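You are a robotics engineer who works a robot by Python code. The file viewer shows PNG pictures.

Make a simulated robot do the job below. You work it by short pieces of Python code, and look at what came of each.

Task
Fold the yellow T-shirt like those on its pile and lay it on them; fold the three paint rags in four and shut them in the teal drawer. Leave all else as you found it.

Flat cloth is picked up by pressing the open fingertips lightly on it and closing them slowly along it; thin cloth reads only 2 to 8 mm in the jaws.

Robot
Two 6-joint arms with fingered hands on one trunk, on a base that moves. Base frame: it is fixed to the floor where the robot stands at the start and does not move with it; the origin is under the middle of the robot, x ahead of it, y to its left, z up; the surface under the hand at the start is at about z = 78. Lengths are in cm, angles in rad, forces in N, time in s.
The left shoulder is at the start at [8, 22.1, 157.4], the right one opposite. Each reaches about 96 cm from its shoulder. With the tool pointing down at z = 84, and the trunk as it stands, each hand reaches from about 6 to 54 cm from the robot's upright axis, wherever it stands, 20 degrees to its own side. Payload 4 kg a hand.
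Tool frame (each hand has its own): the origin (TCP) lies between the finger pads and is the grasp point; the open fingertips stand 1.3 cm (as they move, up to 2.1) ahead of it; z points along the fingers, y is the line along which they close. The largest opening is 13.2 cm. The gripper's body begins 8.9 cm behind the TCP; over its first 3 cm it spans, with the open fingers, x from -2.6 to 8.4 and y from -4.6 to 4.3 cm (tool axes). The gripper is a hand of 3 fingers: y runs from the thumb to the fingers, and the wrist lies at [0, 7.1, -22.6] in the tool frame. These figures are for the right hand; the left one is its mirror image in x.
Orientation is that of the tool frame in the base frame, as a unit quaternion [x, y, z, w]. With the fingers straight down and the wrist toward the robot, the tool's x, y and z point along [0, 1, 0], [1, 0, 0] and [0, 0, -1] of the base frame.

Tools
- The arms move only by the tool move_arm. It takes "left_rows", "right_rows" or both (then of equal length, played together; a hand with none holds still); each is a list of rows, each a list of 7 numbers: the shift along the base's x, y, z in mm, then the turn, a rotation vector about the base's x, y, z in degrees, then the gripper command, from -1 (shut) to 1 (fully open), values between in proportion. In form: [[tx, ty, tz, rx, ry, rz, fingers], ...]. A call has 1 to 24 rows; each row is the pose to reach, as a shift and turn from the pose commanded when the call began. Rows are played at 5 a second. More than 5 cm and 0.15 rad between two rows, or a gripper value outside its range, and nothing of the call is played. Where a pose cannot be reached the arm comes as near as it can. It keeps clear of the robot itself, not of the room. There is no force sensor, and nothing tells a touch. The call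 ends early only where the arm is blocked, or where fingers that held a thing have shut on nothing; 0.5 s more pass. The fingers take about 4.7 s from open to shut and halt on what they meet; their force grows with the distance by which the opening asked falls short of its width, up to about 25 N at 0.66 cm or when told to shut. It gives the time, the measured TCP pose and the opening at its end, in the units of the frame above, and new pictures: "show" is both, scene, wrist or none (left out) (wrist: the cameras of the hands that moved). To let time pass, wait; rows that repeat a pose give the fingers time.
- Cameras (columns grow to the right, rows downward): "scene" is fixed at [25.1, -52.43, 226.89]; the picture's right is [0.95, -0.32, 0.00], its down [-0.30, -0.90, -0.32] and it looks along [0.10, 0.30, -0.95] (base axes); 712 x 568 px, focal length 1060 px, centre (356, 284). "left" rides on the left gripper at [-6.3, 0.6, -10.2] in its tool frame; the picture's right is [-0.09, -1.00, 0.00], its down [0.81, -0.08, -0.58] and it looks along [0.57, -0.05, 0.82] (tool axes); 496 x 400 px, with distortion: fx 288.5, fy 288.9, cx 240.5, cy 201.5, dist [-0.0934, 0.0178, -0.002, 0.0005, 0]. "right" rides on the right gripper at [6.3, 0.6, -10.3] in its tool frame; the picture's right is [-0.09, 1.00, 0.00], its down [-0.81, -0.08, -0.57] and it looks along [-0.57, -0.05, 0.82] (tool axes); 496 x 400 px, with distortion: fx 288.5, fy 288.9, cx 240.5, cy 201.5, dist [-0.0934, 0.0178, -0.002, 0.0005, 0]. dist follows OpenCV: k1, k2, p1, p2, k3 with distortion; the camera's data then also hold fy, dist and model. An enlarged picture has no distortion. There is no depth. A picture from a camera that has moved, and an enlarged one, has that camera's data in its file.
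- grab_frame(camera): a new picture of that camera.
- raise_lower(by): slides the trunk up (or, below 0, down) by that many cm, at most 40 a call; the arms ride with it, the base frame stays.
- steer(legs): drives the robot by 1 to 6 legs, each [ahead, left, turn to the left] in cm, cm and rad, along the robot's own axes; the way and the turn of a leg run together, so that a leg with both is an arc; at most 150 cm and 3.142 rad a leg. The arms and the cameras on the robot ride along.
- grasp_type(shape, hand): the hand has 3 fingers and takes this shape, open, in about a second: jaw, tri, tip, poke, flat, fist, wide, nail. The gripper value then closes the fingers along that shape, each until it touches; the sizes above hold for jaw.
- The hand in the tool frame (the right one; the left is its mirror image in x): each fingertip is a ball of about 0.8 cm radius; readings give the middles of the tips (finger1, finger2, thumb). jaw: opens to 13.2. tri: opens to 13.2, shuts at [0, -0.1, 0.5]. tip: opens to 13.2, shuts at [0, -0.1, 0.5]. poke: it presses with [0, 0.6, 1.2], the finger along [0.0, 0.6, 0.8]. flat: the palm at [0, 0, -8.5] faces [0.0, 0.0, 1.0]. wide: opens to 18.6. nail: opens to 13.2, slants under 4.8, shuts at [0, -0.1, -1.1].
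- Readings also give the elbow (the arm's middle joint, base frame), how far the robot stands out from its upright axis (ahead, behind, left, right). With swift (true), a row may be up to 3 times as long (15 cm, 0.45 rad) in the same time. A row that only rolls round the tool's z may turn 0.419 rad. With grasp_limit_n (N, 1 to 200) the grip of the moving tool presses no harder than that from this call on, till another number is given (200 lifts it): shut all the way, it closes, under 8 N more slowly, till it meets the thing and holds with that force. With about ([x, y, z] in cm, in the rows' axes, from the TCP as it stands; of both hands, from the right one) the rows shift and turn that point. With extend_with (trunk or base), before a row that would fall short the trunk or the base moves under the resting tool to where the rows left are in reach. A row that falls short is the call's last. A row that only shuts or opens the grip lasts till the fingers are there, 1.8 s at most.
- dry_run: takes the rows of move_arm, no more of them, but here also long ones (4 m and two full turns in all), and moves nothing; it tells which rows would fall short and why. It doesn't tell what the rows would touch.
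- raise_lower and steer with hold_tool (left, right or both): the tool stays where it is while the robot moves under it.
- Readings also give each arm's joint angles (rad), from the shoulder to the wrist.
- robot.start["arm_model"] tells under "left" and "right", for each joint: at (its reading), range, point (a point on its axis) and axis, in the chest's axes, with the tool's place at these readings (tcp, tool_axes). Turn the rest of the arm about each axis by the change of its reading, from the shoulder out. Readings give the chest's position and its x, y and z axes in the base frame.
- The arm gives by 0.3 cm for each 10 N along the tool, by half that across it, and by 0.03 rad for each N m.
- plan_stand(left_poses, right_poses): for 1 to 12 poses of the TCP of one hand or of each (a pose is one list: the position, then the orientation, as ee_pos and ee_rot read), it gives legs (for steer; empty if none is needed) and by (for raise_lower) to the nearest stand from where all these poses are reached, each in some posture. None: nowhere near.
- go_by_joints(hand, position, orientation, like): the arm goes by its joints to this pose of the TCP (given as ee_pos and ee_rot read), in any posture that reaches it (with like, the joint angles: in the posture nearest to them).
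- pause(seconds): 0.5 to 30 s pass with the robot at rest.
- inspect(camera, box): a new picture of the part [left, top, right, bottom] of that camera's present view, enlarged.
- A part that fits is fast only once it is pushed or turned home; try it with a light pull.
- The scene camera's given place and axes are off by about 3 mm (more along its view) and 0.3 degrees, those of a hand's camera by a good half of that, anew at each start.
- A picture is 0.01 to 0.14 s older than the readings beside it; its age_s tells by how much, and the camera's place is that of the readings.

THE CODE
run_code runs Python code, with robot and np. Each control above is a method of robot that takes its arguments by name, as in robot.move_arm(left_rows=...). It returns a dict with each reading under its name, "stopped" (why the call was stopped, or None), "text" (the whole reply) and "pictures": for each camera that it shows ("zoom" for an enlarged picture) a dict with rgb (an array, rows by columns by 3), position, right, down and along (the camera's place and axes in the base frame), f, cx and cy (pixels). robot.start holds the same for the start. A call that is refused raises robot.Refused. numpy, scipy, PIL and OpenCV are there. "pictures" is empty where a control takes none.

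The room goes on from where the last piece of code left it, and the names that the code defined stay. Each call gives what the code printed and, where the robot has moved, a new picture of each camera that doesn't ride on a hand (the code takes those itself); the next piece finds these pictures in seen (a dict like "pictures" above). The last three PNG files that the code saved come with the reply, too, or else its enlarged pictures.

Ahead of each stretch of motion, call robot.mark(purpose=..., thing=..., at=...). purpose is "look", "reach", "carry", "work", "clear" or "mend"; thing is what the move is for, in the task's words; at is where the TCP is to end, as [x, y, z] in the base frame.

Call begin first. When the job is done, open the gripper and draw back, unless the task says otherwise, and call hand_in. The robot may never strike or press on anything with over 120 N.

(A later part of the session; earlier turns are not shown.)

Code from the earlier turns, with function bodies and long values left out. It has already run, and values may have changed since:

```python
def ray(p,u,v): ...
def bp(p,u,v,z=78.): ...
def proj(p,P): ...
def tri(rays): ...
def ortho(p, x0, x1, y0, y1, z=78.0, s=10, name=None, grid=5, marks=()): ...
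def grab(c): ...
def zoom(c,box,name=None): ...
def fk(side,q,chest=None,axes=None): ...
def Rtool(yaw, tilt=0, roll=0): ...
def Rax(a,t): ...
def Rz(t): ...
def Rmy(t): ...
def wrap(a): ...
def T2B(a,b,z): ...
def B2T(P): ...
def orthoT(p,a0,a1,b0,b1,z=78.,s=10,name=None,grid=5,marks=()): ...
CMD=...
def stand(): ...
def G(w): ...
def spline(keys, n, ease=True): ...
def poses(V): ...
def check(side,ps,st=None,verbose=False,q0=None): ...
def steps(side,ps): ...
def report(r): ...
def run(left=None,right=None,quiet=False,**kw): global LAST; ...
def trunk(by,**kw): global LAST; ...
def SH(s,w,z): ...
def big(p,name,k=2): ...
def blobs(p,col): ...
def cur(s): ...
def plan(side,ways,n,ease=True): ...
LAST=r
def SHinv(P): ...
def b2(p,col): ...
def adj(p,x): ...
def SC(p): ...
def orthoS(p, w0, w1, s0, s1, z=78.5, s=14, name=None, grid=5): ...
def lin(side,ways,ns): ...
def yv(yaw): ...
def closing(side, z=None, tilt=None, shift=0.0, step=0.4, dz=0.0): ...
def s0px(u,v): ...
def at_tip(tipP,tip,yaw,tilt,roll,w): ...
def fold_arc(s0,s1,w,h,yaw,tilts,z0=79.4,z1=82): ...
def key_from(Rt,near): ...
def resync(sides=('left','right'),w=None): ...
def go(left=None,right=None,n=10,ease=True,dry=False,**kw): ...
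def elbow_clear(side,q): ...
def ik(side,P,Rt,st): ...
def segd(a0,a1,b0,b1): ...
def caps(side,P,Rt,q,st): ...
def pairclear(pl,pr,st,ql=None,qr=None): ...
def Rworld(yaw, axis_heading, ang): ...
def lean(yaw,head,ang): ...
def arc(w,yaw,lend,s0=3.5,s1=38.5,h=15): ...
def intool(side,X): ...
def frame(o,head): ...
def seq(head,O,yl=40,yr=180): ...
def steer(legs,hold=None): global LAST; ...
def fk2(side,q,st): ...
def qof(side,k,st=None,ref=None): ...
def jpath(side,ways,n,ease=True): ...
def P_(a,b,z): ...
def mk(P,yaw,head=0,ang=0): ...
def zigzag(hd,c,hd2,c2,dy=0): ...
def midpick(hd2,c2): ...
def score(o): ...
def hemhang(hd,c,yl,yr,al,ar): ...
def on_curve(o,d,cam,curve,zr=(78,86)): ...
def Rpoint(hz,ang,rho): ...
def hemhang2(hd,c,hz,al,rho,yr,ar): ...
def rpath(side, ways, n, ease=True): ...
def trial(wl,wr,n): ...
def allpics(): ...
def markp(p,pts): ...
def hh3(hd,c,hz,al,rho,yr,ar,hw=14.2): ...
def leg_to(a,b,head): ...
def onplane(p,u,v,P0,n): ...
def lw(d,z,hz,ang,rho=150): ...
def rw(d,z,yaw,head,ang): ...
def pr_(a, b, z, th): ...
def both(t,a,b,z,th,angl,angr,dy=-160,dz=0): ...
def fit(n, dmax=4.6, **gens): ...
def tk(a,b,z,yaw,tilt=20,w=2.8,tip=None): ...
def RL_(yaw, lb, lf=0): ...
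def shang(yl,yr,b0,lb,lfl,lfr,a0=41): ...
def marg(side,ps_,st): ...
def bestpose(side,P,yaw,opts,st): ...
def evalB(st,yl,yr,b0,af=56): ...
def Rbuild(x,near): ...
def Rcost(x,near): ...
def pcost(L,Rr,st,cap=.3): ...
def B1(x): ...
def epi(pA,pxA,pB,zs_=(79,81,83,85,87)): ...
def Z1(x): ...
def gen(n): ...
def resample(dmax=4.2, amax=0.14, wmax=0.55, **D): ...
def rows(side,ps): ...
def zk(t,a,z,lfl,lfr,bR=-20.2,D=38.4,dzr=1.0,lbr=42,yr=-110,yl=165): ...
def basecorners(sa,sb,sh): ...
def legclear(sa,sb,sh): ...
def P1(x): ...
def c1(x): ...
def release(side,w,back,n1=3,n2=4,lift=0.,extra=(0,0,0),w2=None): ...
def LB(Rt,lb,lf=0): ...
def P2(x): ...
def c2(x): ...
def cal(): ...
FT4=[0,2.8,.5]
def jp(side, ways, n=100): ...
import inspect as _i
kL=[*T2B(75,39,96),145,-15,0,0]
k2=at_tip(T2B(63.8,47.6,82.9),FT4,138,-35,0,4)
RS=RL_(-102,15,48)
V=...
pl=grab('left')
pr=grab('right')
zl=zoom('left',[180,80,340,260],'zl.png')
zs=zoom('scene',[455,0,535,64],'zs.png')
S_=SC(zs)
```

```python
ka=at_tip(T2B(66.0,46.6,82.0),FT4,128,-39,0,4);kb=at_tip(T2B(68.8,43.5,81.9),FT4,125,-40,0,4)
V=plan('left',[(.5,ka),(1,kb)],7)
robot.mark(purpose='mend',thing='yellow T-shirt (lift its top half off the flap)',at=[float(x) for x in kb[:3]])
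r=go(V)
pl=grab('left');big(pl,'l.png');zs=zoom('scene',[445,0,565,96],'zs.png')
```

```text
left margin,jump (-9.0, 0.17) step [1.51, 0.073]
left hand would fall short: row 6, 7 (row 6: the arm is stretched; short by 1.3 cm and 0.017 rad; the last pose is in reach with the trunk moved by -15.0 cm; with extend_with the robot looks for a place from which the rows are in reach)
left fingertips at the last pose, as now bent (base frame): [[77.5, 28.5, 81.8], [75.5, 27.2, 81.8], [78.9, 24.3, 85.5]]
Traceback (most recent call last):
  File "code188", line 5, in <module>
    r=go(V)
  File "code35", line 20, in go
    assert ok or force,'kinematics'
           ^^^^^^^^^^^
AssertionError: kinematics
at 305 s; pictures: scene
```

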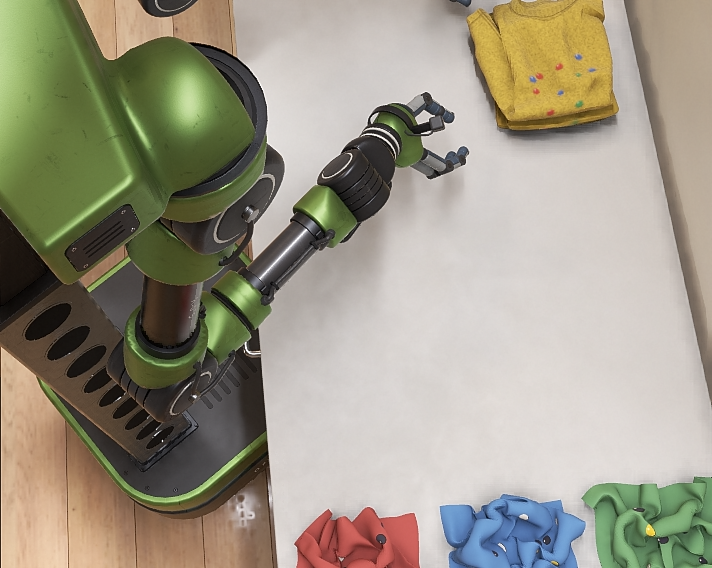

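```python
st=stand()
for dz in(0,-4,-7):
  s2=(st[0],st[1],st[2],st[3]+dz)
  for yaw,tilt in[(138,-35),(138,-40),(132,-35),(132,-40),(125,-40),(142,-38)]:
    kb=at_tip(T2B(68.8,43.5,81.9),FT4,yaw,tilt,0,4);o=ik('left',np.array(kb[:3]),Rtool(*kb[3:6]),s2)
    print(dz,yaw,tilt,(o[0][0].round(2),round(o[0][1],2)) if o else None)
  Rt=RS;pp=[(T2B(a,b,z),Rt,0) for a,b,z in[(57,22,86),(56,37,84),(62,38,81.5),(66,38,85),(71,38,84),(75,38,84)]]
  print(marg('right',pp,s2),marg('left',poses(np.array([kL])),s2))
```

```text
0 138 -35 (array([-0.26,  0.62,  0.  ,  0.72,  1.42, -0.84,  1.5 ]), np.float64(0.41))
0 138 -40 (array([-0.24,  0.61,  0.  ,  0.7 ,  1.56, -0.87,  1.38]), np.float64(0.39))
0 132 -35 (array([-0.24,  0.71,  0.  ,  0.57,  1.45, -0.95,  1.4 ]), np.float64(0.26))
0 132 -40 (array([-0.22,  0.7 ,  0.  ,  0.53,  1.58, -0.98,  1.28]), np.float64(0.22))
0 125 -40 None
0 142 -38 (array([-0.26,  0.57,  0.  ,  0.79,  1.48, -0.77,  1.48]), np.float64(0.48))
[0.26, 0.47, 0.58, 0.65, 0.81, 0.95] [0.59]
-4 138 -35 (array([-0.26,  0.58,  0.  ,  0.92,  1.28, -0.87,  1.7 ]), np.float64(0.61))
-4 138 -40 (array([-0.24,  0.55,  0.  ,  0.92,  1.42, -0.88,  1.59]), np.float64(0.6))
-4 132 -35 (array([-0.24,  0.64,  0.  ,  0.82,  1.33, -0.98,  1.61]), np.float64(0.51))
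-4 132 -40 (array([-0.22,  0.62,  0.  ,  0.8 ,  1.45, -0.99,  1.51]), np.float64(0.49))
-4 125 -40 (array([-0.2 ,  0.72,  0.  ,  0.62,  1.48, -1.12,  1.4 ]), np.float64(0.3))
-4 142 -38 (array([-0.26,  0.53,  0.  ,  0.98,  1.33, -0.8 ,  1.69]), np.float64(0.67))
[0.26, 0.47, 0.56, 0.65, 0.8, 0.94] [0.53]
-7 138 -35 (array([-0.26,  0.56,  0.  ,  1.03,  1.21, -0.9 ,  1.82]), np.float64(0.72))
-7 138 -40 (array([-0.24,  0.54,  0.  ,  1.03,  1.34, -0.9 ,  1.72]), np.float64(0.72))
-7 132 -35 (array([-0.24,  0.62,  0.  ,  0.95,  1.26, -1.01,  1.73]), np.float64(0.63))
-7 132 -40 (array([-0.22,  0.59,  0.  ,  0.94,  1.38, -1.01,  1.64]), np.float64(0.63))
-7 125 -40 (array([-0.2 ,  0.68,  0.  ,  0.79,  1.42, -1.14,  1.54]), np.float64(0.48))
-7 142 -38 (array([-0.26,  0.51,  0.  ,  1.09,  1.25, -0.82,  1.82]), np.float64(0.78))
[0.26, 0.47, 0.56, 0.66, 0.8, 0.94] [0.49]
at 305 s; pictures: none, as the robot has not moved
```

```python
ka=at_tip(T2B(66.0,46.1,82.0),FT4,136,-37,0,4);kb=at_tip(T2B(68.8,43.5,81.9),FT4,135,-38,0,4)
V=plan('left',[(.5,ka),(1,kb)],7)
robot.mark(purpose='mend',thing='yellow T-shirt (lift its top half off the flap)',at=[float(x) for x in kb[:3]])
r=go(V)
pl=grab('left');big(pl,'l.png');zs=zoom('scene',[445,0,565,96],'zs.png')
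```

```text
left margin,jump (0.33, 0.07) step [1.39, 0.018]
t 306.6 stopped None stand (8.0, 8.08, 0.393, 137.99)
  left [77.75 26.59 83.9 ] T [70.4 42.4 83.9] err [-0.03 -0.05 -0.12] [-0.   0.1 -0.3] w 3.85 [[-1.16, 2.72, 0.58], [1.18, 2.84, 0.55], [0.03, -2.89, 0.46]] q [-0.237, 0.637, 0.0, 0.668, 1.51, -0.916, 1.393]
  right [60.36  9.52 86.03] T [57.  22.1 86. ] err [-0.    0.06  0.03] [0.1 0.4 0. ] w 3.76 [[1.24, 2.7, 0.46], [-1.19, 2.78, 0.48], [-0.02, -2.9, 0.5]] q [-0.119, -0.461, 0.0, 2.033, 0.674, -0.459, 1.522]
at 307 s; pictures: scene, l.png, zs.png
```

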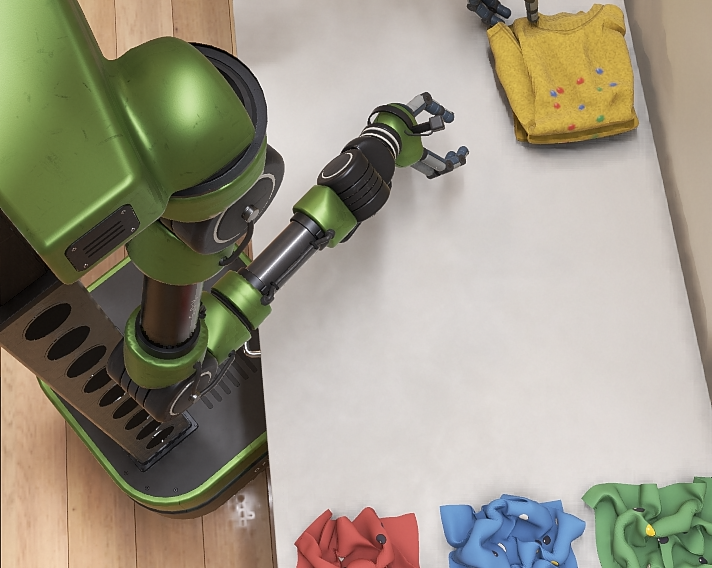

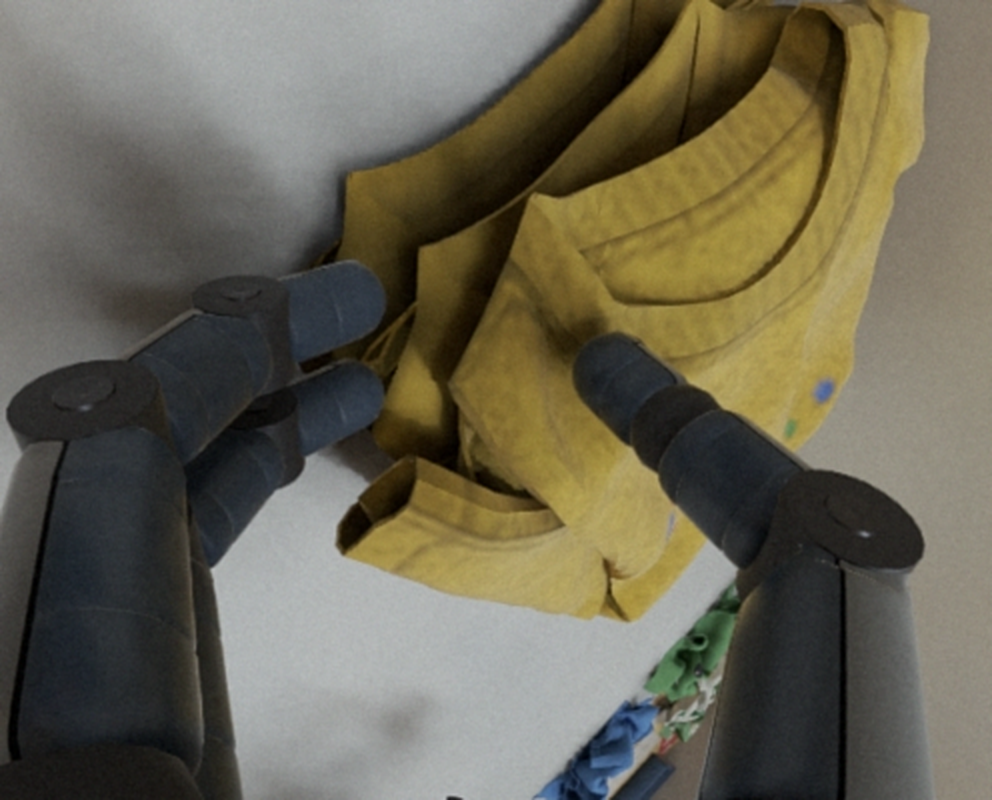

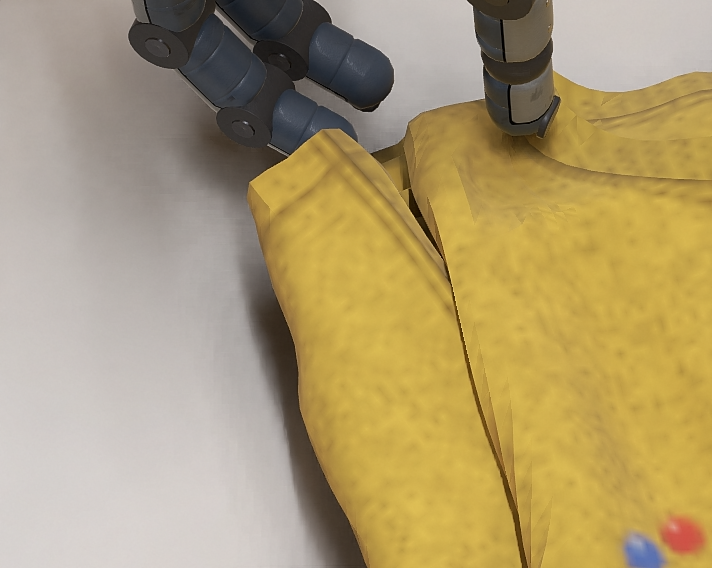

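```python
ps2=grab('scene')
z2=zoom('scene',[455,0,655,160],'zs.png')
zl=zoom('left',[140,90,320,290],'zl.png')
orthoT(SC(z2),58,92,18,50,80,20,'o.png',2)
```

```text
at 307 s; pictures: zs.png, zl.png, o.png
```

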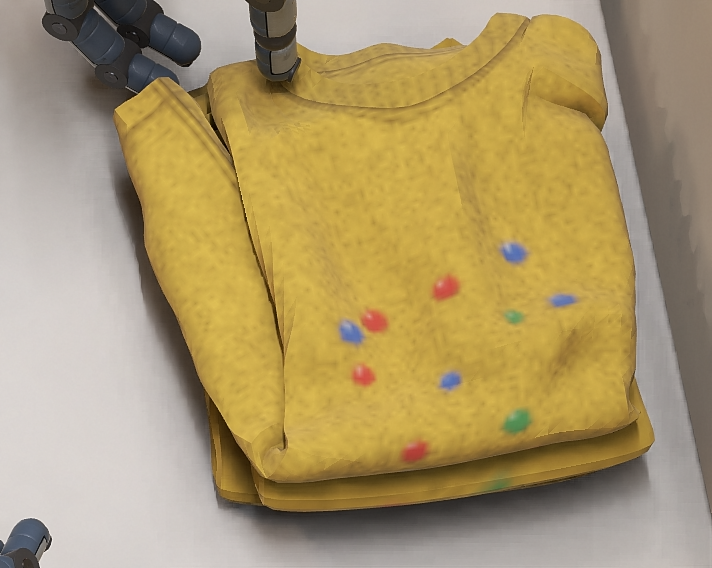

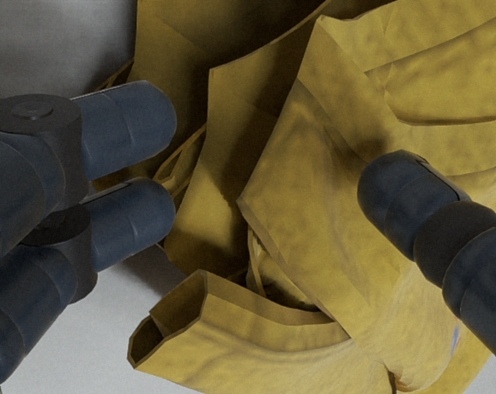

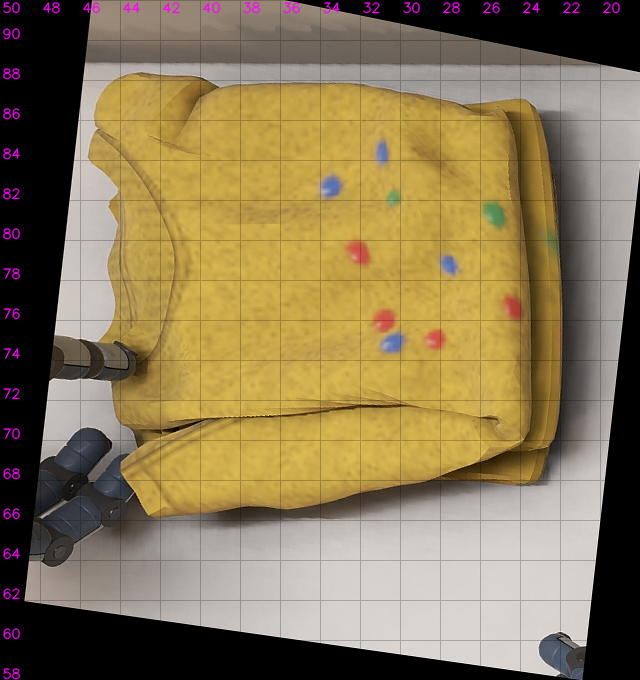

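```python
S_=SC(zs)
for nm,a,b in[('shoulder',(238,201),(411,122)),('collar base',(297,78),(510,100)),('collar tip',(321,16),(553,70)),('flapcorner',(201,272),(333,129)),('outer fold',(129,360),(249,186)),('seam under',(350,338),(449,281))]:
    X,e=tri([ray(zl,*a),ray(S_,*b)]);print(nm,B2T(X).round(1),np.round(e,2))
P=np.array(LAST['left_ee_pos']);Rt=CMD['left']['R']
for t in[[-1.16, 2.72, 0.58], [1.18, 2.84, 0.55], [0.03, -2.89, 0.46]]:print(B2T(P+Rt@t).round(1))
for nm,a,zz in[('pile top shoulder',(160,250),(82.5,82,81.5,81)),('pile collar tip',(210,69),(82.5,82,81.5,81)),('sleeve loop',(170,190),(82,81.5,81,80.5)),('under flap top',(248,228),(83.5,83,82.5)),('under flap low',(250,285),(83,82.5,82))]:
    print(nm,[B2T(bp(zl,*a,z)).round(1) for z in zz])
zr=zoom('right',[0,0,260,160],'zr.png')
```

```text
shoulder [69.9 42.  83.2] [0.14 0.14]
collar base [72.9 42.8 82.4] [0.09 0.09]
collar tip [74.2 43.6 82.3] [0.13 0.13]
flapcorner [68.  41.7 83.7] [0.08 0.08]
outer fold [65.5 40.6 83.2] [0.07 0.07]
seam under [69.9 36.2 84.9] [0.06 0.06]
[69.5 44.4 81.8]
[68.1 42.5 81.7]
[72.5 41.  85.3]
pile top shoulder [array([67.7, 41.9, 82.5]), array([67.7, 41.3, 82. ]), array([67.7, 40.8, 81.5]), array([67.7, 40.3, 81. ])]
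pile collar tip [array([71. , 44.7, 82.5]), array([71.2, 44.3, 82. ]), array([71.4, 44. , 81.5]), array([71.5, 43.6, 81. ])]
sleeve loop [array([68.9, 42.6, 82. ]), array([68.9, 42.1, 81.5]), array([68.9, 41.6, 81. ]), array([69. , 41.2, 80.5])]
under flap top [array([69.5, 41.4, 83.5]), array([69.6, 40.8, 83. ]), array([69.7, 40.2, 82.5])]
under flap low [array([68.8, 39. , 83. ]), array([68.8, 38.3, 82.5]), array([68.8, 37.6, 82. ])]
at 307 s; pictures: zr.png
```

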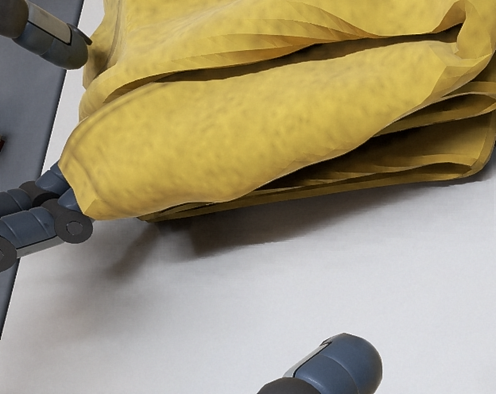

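```python
st=stand()
for dz in(0,-4,-8):
  s2=(st[0],st[1],st[2],st[3]+dz)
  for yaw in(90,100,110):
   out=[]
   for tilt,roll in[(-10,0),(-20,0),(-10,15),(-20,15),(-10,-15),(-20,-15),(-20,-25)]:
    o=ik('left',T2B(71.5,41.8,84),Rtool(yaw,tilt,roll),s2)
    out.append(round(float(o[0][1]),2) if o else None)
   print(dz,yaw,out)
print(B2T(T2B(0,0,0)+Rtool(100,0,15)[:,2]))
```

```text
0 90 [None, None, None, None, None, None, None]
0 100 [None, None, None, None, None, None, 0.29]
0 110 [None, None, None, None, 0.24, 0.2, 0.49]
-4 90 [None, None, None, None, None, None, 0.27]
-4 100 [None, None, None, None, 0.29, 0.18, 0.51]
-4 110 [None, None, None, None, 0.46, 0.45, 0.66]
-8 90 [None, None, None, None, 0.27, -0.01, 0.48]
-8 100 [None, None, None, None, 0.47, 0.41, 0.66]
-8 110 [None, None, None, None, 0.61, 0.61, 0.79]
[-0.23963294 -0.09779239 -0.96592583]
at 307 s; pictures: none, as the robot has not moved
```

```python
for dz in(0,-4,-8):
  s2=(st[0],st[1],st[2],st[3]+dz)
  for yaw in(135,145,155,165):
   out=[]
   for tilt,roll in[(-8,0),(-15,0),(-20,0),(-8,-10),(-15,-10),(-8,10),(-15,10)]:
    o=ik('left',T2B(72.4,39.7,84.3),Rtool(yaw,tilt,roll),s2)
    out.append(round(float(o[0][1]),2) if o else None)
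   print(dz,yaw,out)
# heights of the top half near the corner from shading-free features are not available; use silhouette from the right camera
for u,v in[(83,105),(95,80),(120,55),(135,25),(180,22),(230,20),(130,80),(200,70),(260,50),(330,35)]:
    print((u,v),[B2T(bp(zr,u,v,z)).round(1) for z in(83.5,84.5,85.5)])
```

```text
0 135 [None, 0.13, 0.23, 0.34, 0.45, None, None]
0 145 [0.14, 0.34, 0.42, 0.39, 0.52, None, None]
0 155 [0.27, 0.45, 0.52, 0.33, 0.39, None, 0.24]
0 165 [0.16, 0.21, 0.27, -0.03, -0.03, 0.19, 0.4]
-4 135 [0.27, 0.4, 0.46, 0.53, 0.62, None, None]
-4 145 [0.4, 0.53, 0.59, 0.56, 0.65, -0.05, 0.28]
-4 155 [0.4, 0.46, 0.53, 0.29, 0.33, 0.29, 0.46]
-4 165 [0.11, 0.15, 0.19, -0.01, -0.01, 0.24, 0.3]
-8 135 [0.45, 0.56, 0.61, 0.65, 0.74, None, 0.24]
-8 145 [0.55, 0.64, 0.7, 0.52, 0.58, 0.31, 0.47]
-8 155 [0.34, 0.39, 0.44, 0.27, 0.3, 0.41, 0.48]
-8 165 [0.09, 0.11, 0.14, 0.01, 0.0, 0.17, 0.22]
(83, 105) [array([70.9, 41.6, 83.5]), array([69.6, 39.9, 84.5]), array([68.3, 38.2, 85.5])]
(95, 80) [array([72.1, 41.2, 83.5]), array([70.8, 39.5, 84.5]), array([69.4, 37.8, 85.5])]
(120, 55) [array([73.2, 39.9, 83.5]), array([71.7, 38.3, 84.5]), array([70.3, 36.7, 85.5])]
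(135, 25) [array([74.7, 39.4, 83.5]), array([73.1, 37.8, 84.5]), array([71.6, 36.3, 85.5])]
(180, 22) [array([74. , 36.6, 83.5]), array([72.5, 35.2, 84.5]), array([71. , 33.9, 85.5])]
(230, 20) [array([73.3, 33.7, 83.5]), array([71.8, 32.6, 84.5]), array([70.4, 31.5, 85.5])]
(130, 80) [array([71.6, 38.9, 83.5]), array([70.3, 37.4, 84.5]), array([68.9, 35.9, 85.5])]
(200, 70) [array([71.1, 34.9, 83.5]), array([69.8, 33.7, 84.5]), array([68.5, 32.5, 85.5])]
(260, 50) [array([71.3, 31.9, 83.5]), array([70. , 30.9, 84.5]), array([68.7, 29.9, 85.5])]
(330, 35) [array([71.1, 28.7, 83.5]), array([69.8, 27.9, 84.5]), array([68.5, 27.1, 85.5])]
at 307 s; pictures: none, as the robot has not moved
```

```python
FT3=[0,2.3,.5]
w=[(.25,at_tip(T2B(68.4,44.2,83.2),FT3,137,-33,0,3.6)),(.55,at_tip(T2B(69.3,42.9,85.5),FT3,142,-22,-3,3)),(.8,at_tip(T2B(70.6,41.0,85.2),FT3,145,-14,-5,3)),(1,at_tip(T2B(70.8,40.8,83.7),FT3,145,-13,-5,3))]
V=plan('left',w,9)
robot.mark(purpose='mend',thing='yellow T-shirt (lift its top half off the flap)',at=[float(x) for x in w[-1][1][:3]])
r=go(V)
pl=grab('left');big(pl,'l.png');zs=zoom('scene',[455,0,655,160],'zs.png');zr=zoom('right',[0,0,260,160],'zr.png')
```

```text
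left margin,jump (0.35, 0.22) step [1.65, 0.112]
t 309.0 stopped None stand (8.0, 8.08, 0.393, 138.0)
  left [79.56 23.58 84.69] T [72.8 39.9 84.7] err [ 0.02 -0.08 -0.01] [-0.4  0.1 -0.5] w 3.04 [[-1.17, 2.23, 0.52], [1.19, 2.2, 0.52], [-0.1, -2.38, 0.45]] q [-0.433, 0.728, 0.0, 0.737, 0.637, -0.7, 2.215]
  right [60.36  9.48 86.02] T [57. 22. 86.] err [-0.    0.02  0.02] [0.2 0.4 0.1] w 3.76 [[1.24, 2.7, 0.46], [-1.19, 2.78, 0.48], [-0.02, -2.9, 0.5]] q [-0.119, -0.461, 0.0, 2.033, 0.674, -0.459, 1.522]
at 309 s; pictures: scene, l.png, zs.png, zr.png
```

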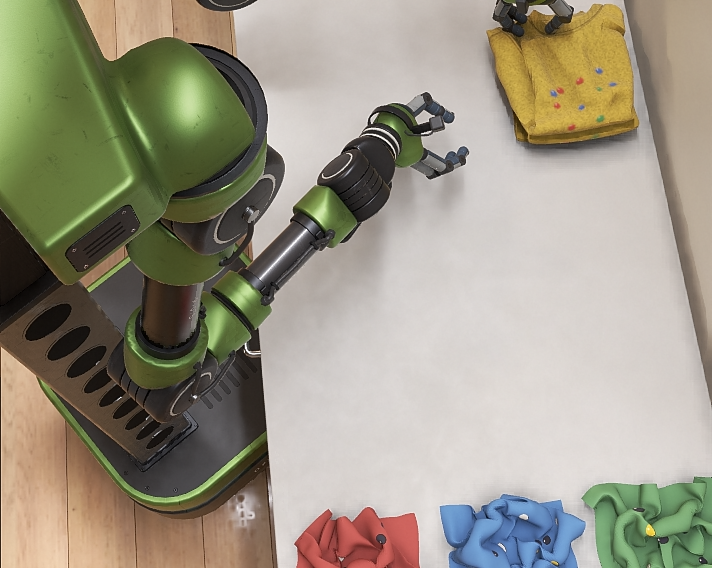

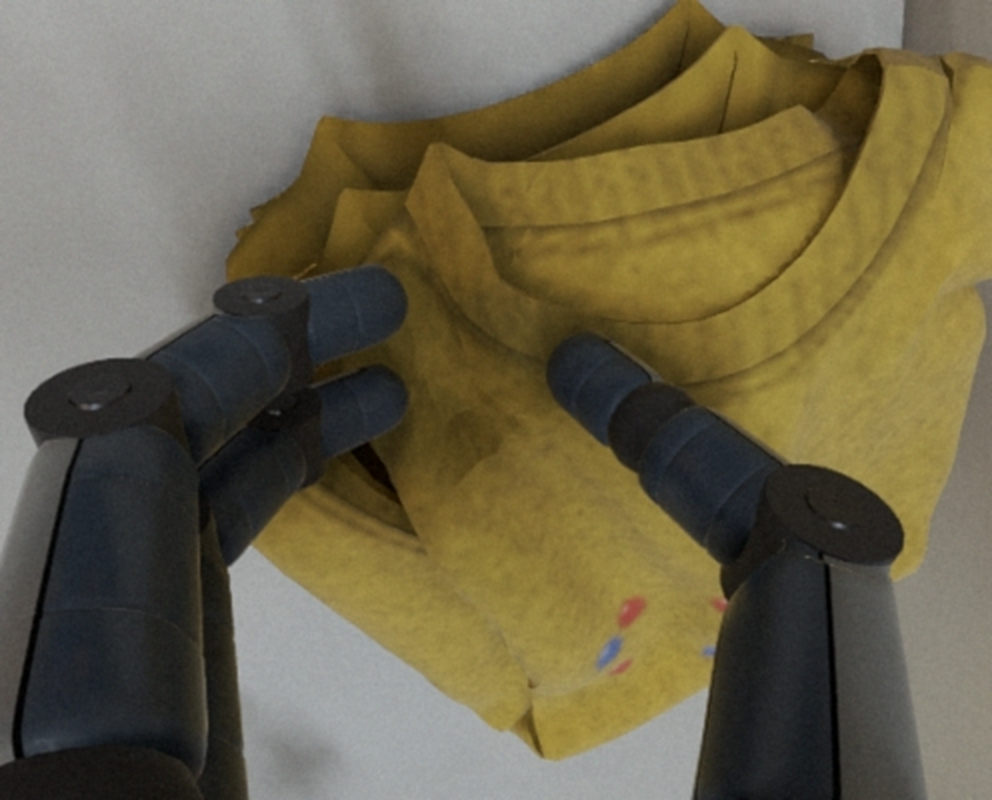

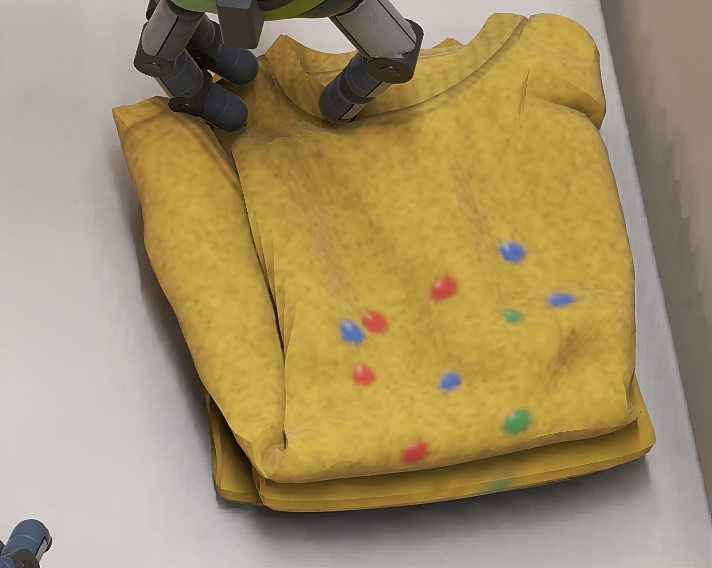

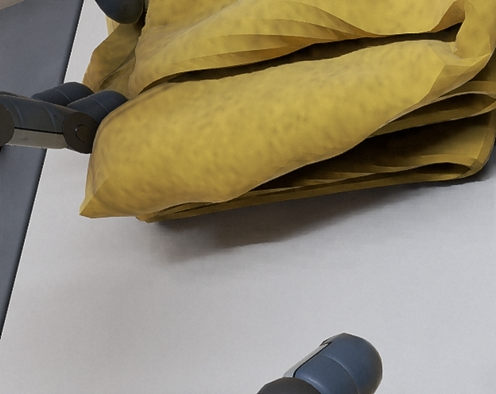

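```python
k=at_tip(T2B(70.8,40.8,83.5),FT3,145,-4,-9,3)
out=[(np.array(cur('left'))+np.array(k))/2,np.array(k)]
for i in range(1,8):
    v=np.array(k);v[6]=3*(1-i/7);out.append(v)
out.append(out[-1])
r=go(np.array(out))
pl=grab('left');big(pl,'l.png');zs=zoom('scene',[455,0,655,160],'zs.png');zr=zoom('right',[0,0,260,160],'zr.png')
```

```text
left margin,jump (0.17, 0.14) step [0.28, 0.086]
t 311.9 stopped None stand (8.0, 8.08, 0.393, 137.99)
  left [79.62 23.45 84.1 ] T [72.9 39.7 84.1] err [-0.01 -0.11 -0.05] [-0.3  0.2 -0.5] w 0.64 [[-1.23, 0.3, 0.11], [1.25, 0.45, 0.34], [0.0, -0.11, -0.22]] q [-0.483, 0.846, 0.0, 0.541, 0.407, -0.677, 2.344]
  right [60.38  9.48 86.03] T [57. 22. 86.] err [0.02 0.02 0.03] [0.2 0.4 0.1] w 3.76 [[1.24, 2.7, 0.46], [-1.19, 2.78, 0.48], [-0.02, -2.9, 0.5]] q [-0.119, -0.461, 0.0, 2.033, 0.674, -0.459, 1.522]
at 312 s; pictures: scene, l.png, zs.png, zr.png
```

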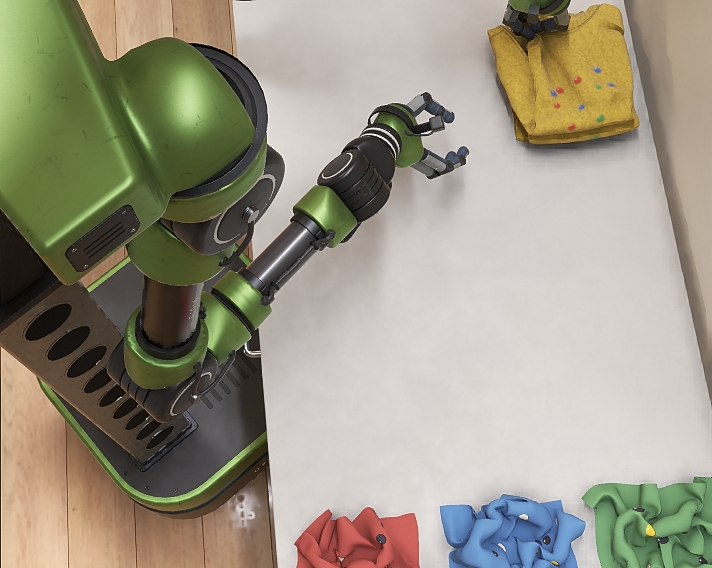

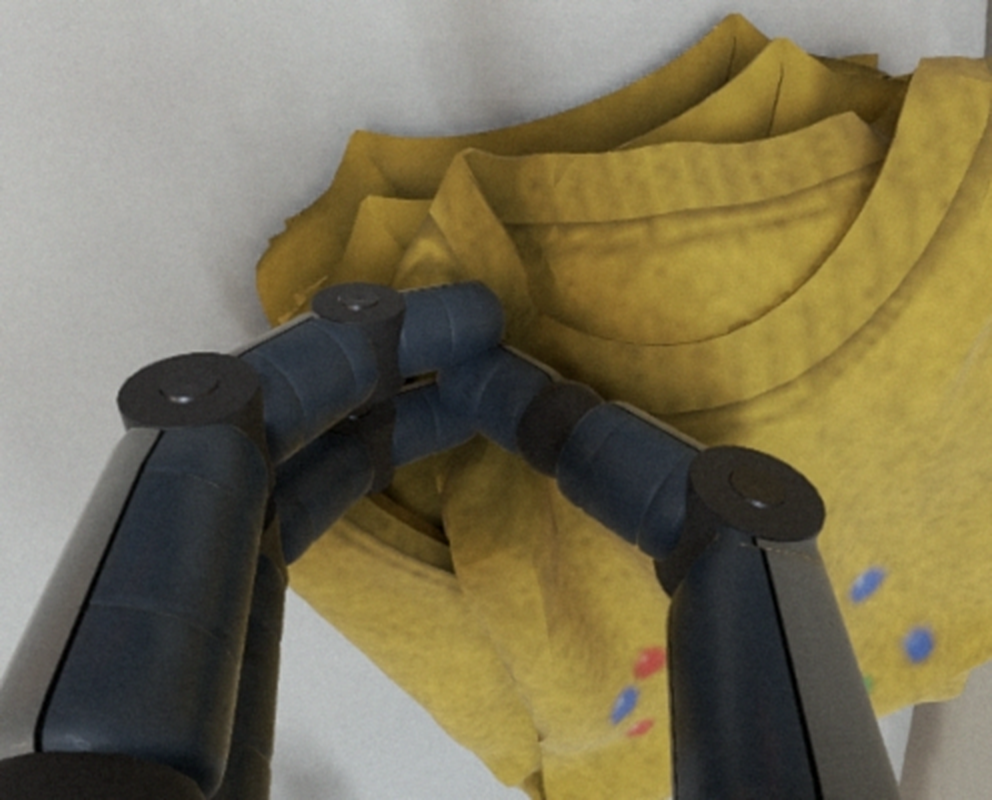

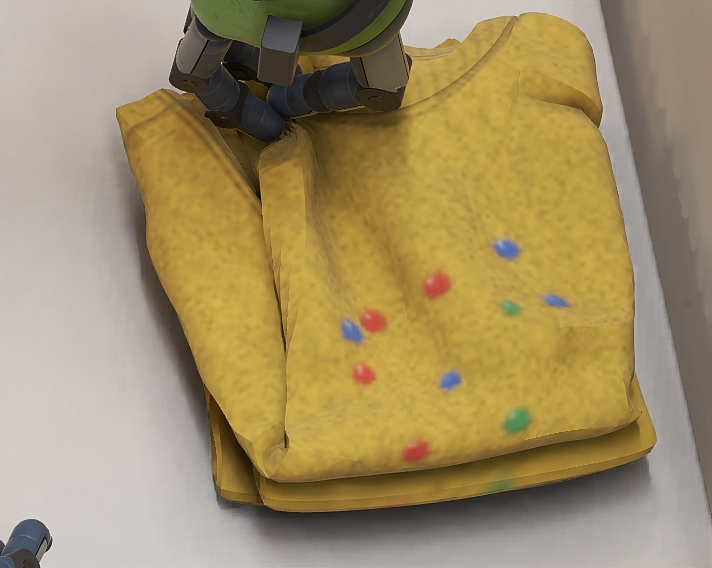

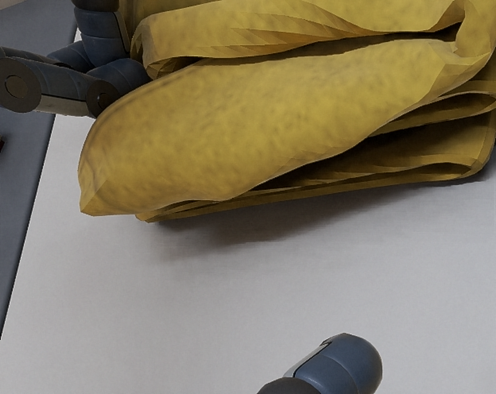

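```python
kL=[*T2B(73.6,39.2,90.5),145,-12,-9,0]
RS=RL_(-102,15,50)
V=fit(6,left=lambda n:plan('left',[(1,kL)],n),right=lambda n:rpath('right',[(1,T2B(58.5,34.5,83.5),RS,2.5)],n))
print(len(V['left']),pairclear(poses(V['left']),poses(V['right']),st))
r=go(V['left'],V['right'])
pl=grab('left');big(pl,'l.png');zs=zoom('scene',[425,0,655,184],'zs.png');pr=grab('right');big(pr,'r.png')
```

```text
6 ((10.4, 5, 'f1', 'tip'), 0.23, 0.27)
left margin,jump (0.23, 0.12) step [1.43, 0.031]
right margin,jump (0.27, 0.16) step [2.85, 0.008]
t 313.6 stopped None stand (8.0, 8.08, 0.393, 137.99)
  left [80.21 22.67 90.33] T [73.6 39.1 90.3] err [-0.01 -0.09 -0.17] [-0.2  0.2 -0.5] w 0.13 [[-1.21, 0.19, 0.13], [1.21, 0.33, 0.28], [-0.04, 0.06, -0.07]] q [-0.473, 0.705, 0.0, 0.946, 0.426, -0.815, 2.409]
  right [64.45 21.35 83.48] T [58.5 34.5 83.5] err [-0.02 -0.01 -0.02] [0.  0.5 0. ] w 2.51 [[1.15, 2.05, 0.55], [-1.15, 2.0, 0.46], [-0.03, -2.13, 0.33]] q [-0.405, -0.178, 0.0, 1.73, -0.012, -0.316, 2.231]
at 314 s; pictures: scene, l.png, zs.png, r.png
```

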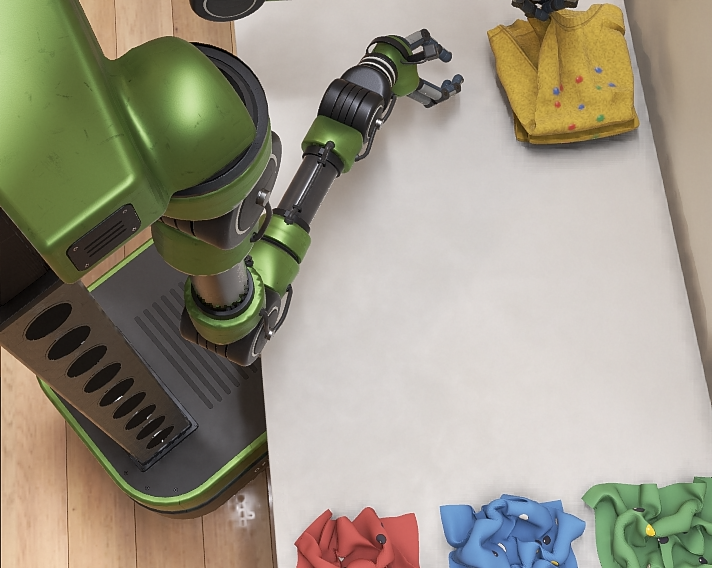

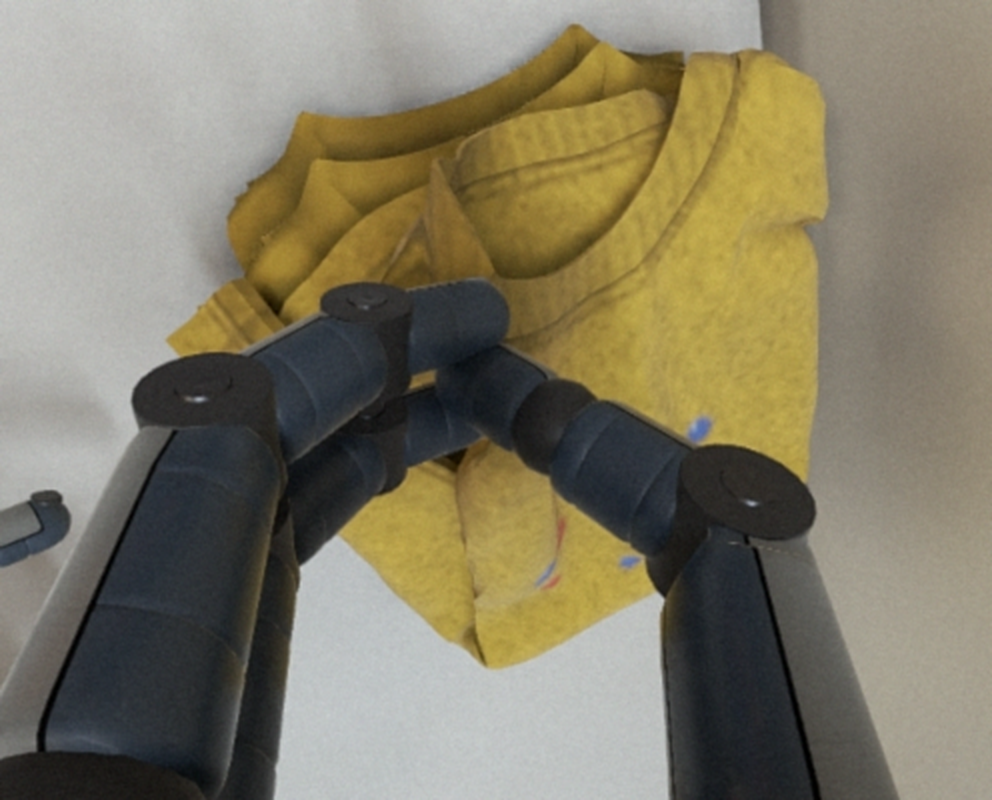

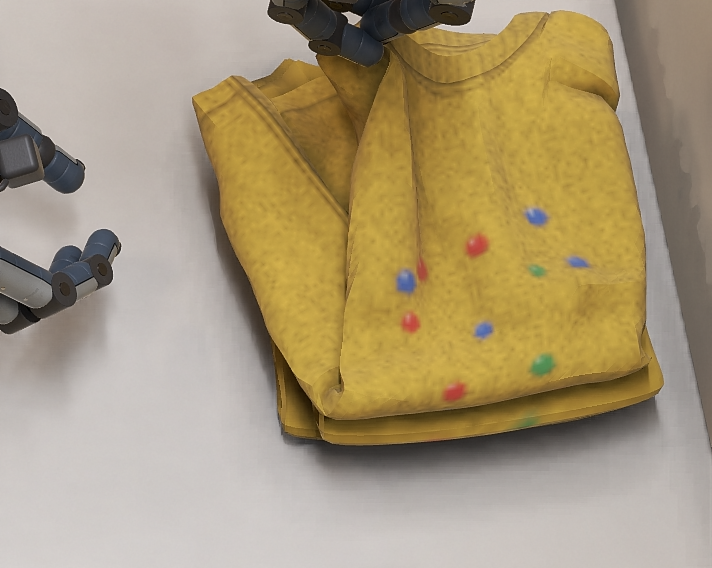

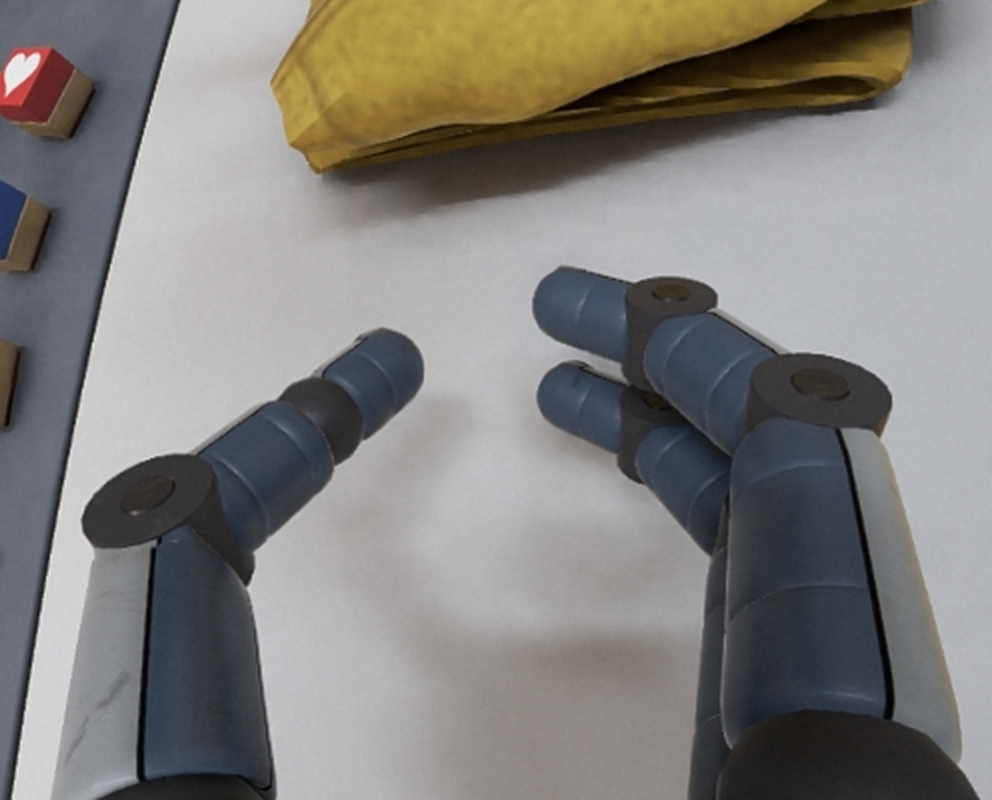

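```python
zs=zoom('scene',[470,0,600,104],'zs.png');zl=zoom('left',[70,40,290,220],'zl.png');zl2=zoom('left',[150,190,330,345],'zl2.png')
```

```text
at 314 s; pictures: zs.png, zl.png, zl2.png
```

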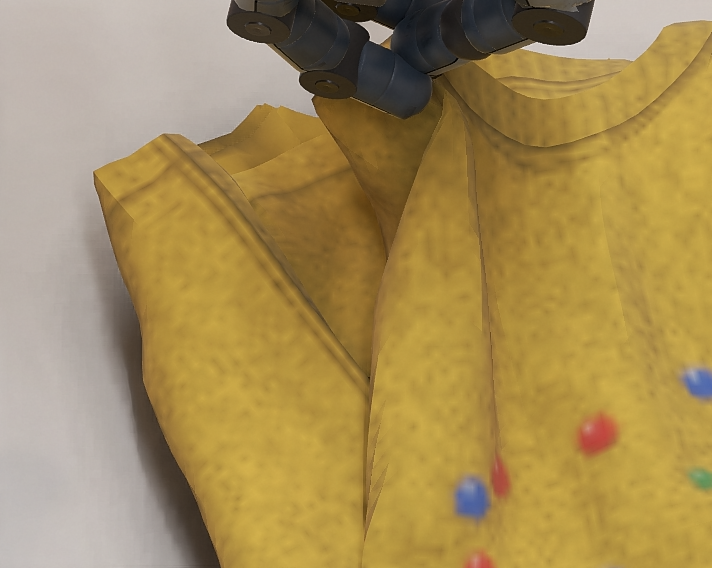

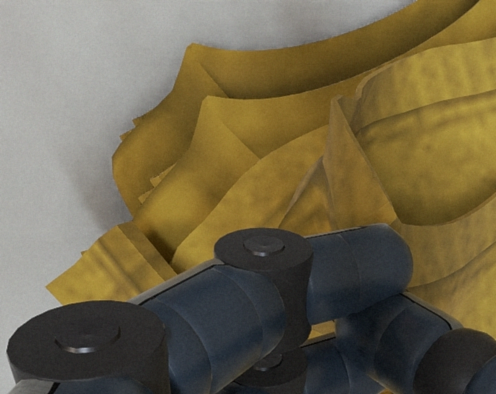

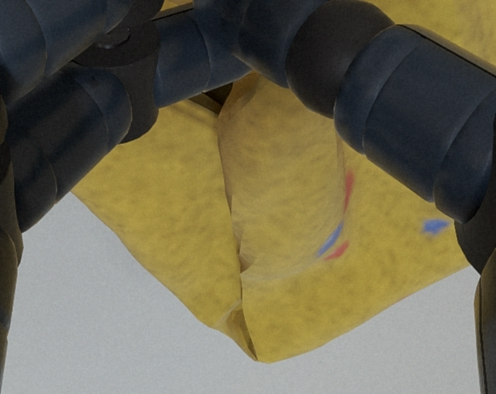

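```python
def tipk(a,b,z,Rt):return T2B(a,b,z)-Rt@np.array([0,0,.5])
Ra=RL_(-98,15,52);Rb=RL_(-92,15,57)
wr=[(.35,tipk(63.8,37.4,81.6,Ra),Ra,2.5),(.55,tipk(65.4,37.6,82.6,Ra),Ra,2.5),(.8,tipk(67.0,37.6,84.6,Rb),Rb,2.5),(1,tipk(68.8,37.6,85.6,Rb),Rb,2.5)]
kL=[*T2B(76.2,36.8,92),145,-12,-12,0]
VR=rpath('right',wr,11);VL=plan('left',[(.5,kL),(1,kL)],11)
print(pairclear(poses(VL),poses(VR),st))
go(VL,VR,dry=True)
for a,z in[(71,85.5),(73,84.6),(74.5,84.2)]:
    print(a,pairclear(poses(np.array([kL])),[(tipk(a,37.6,z,Rb),Rb,0)],st),ik('right',tipk(a,37.6,z,Rb),Rb,st)[0][0].round(2))
```

```text
((4.3, 10, 'tip', 'tip'), 0.51, 0.46)
left margin,jump (0.51, 0.03) step [1.13, 0.015]
right margin,jump (0.46, 0.12) step [1.91, 0.064]
ok
71 ((2.5, 0, 'f1', 'cam'), 0.51, 0.74) [-0.21  0.07  0.    1.49  0.48 -0.41  1.48]
73 ((0.8, 0, 'f1', 'cam'), 0.51, 0.81) [-0.17  0.12  0.    1.42  0.59 -0.39  1.36]
74.5 ((-0.4, 0, 'f1', 'cam'), 0.51, 0.87) [-0.15  0.15  0.    1.36  0.66 -0.39  1.28]
at 314 s; pictures: scene
```

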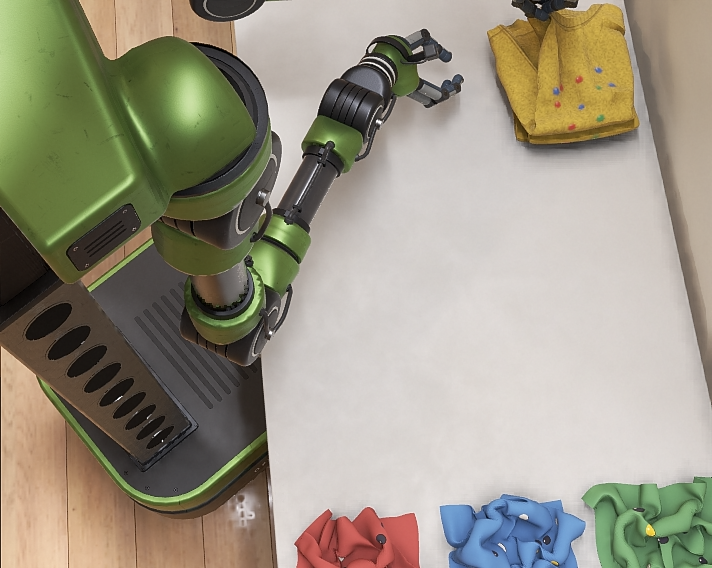

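```python
wr=[(.33,tipk(63.6,36.9,81.0,Ra),Ra,2.5),(.5,tipk(65.3,37.1,81.3,Ra),Ra,2.5),(.66,tipk(66.2,37.1,82.8,Ra),Ra,2.5),(.83,tipk(67.3,37.1,84.5,Rb),Rb,2.5),(1,tipk(68.8,37.1,85.5,Rb),Rb,2.5)]
VR=rpath('right',wr,12);VL=plan('left',[(.5,kL),(1,kL)],12)
robot.mark(purpose='mend',thing='yellow T-shirt (tuck the rolled-out flap in)',at=[float(x) for x in wr[-1][1]])
r=go(VL,VR)
pl=grab('left');big(pl,'l.png');zs=zoom('scene',[460,0,650,152],'zs.png');pr=grab('right');big(pr,'r.png')
```

```text
left margin,jump (0.51, 0.03) step [1.05, 0.014]
right margin,jump (0.46, 0.12) step [1.79, 0.085]
t 317.1 stopped None stand (8.0, 8.08, 0.393, 137.99)
  left [82.22 19.75 91.92] T [76.2 36.7 91.9] err [-0.04 -0.12 -0.08] [-0.4  0.2 -0.6] w 0.11 [[-1.21, 0.19, 0.13], [1.21, 0.33, 0.28], [-0.04, 0.06, -0.07]] q [-0.531, 0.775, 0.0, 0.859, 0.335, -0.752, 2.471]
  right [74.71 21.73 85.66] T [68.4 37.  85.7] err [ 0.05  0.03 -0.1 ] [0.  0.4 0.1] w 2.49 [[1.15, 2.05, 0.55], [-1.15, 2.0, 0.46], [-0.03, -2.13, 0.33]] q [-0.244, 0.021, 0.0, 1.559, 0.403, -0.405, 1.564]
at 317 s; pictures: scene, l.png, zs.png, r.png
```

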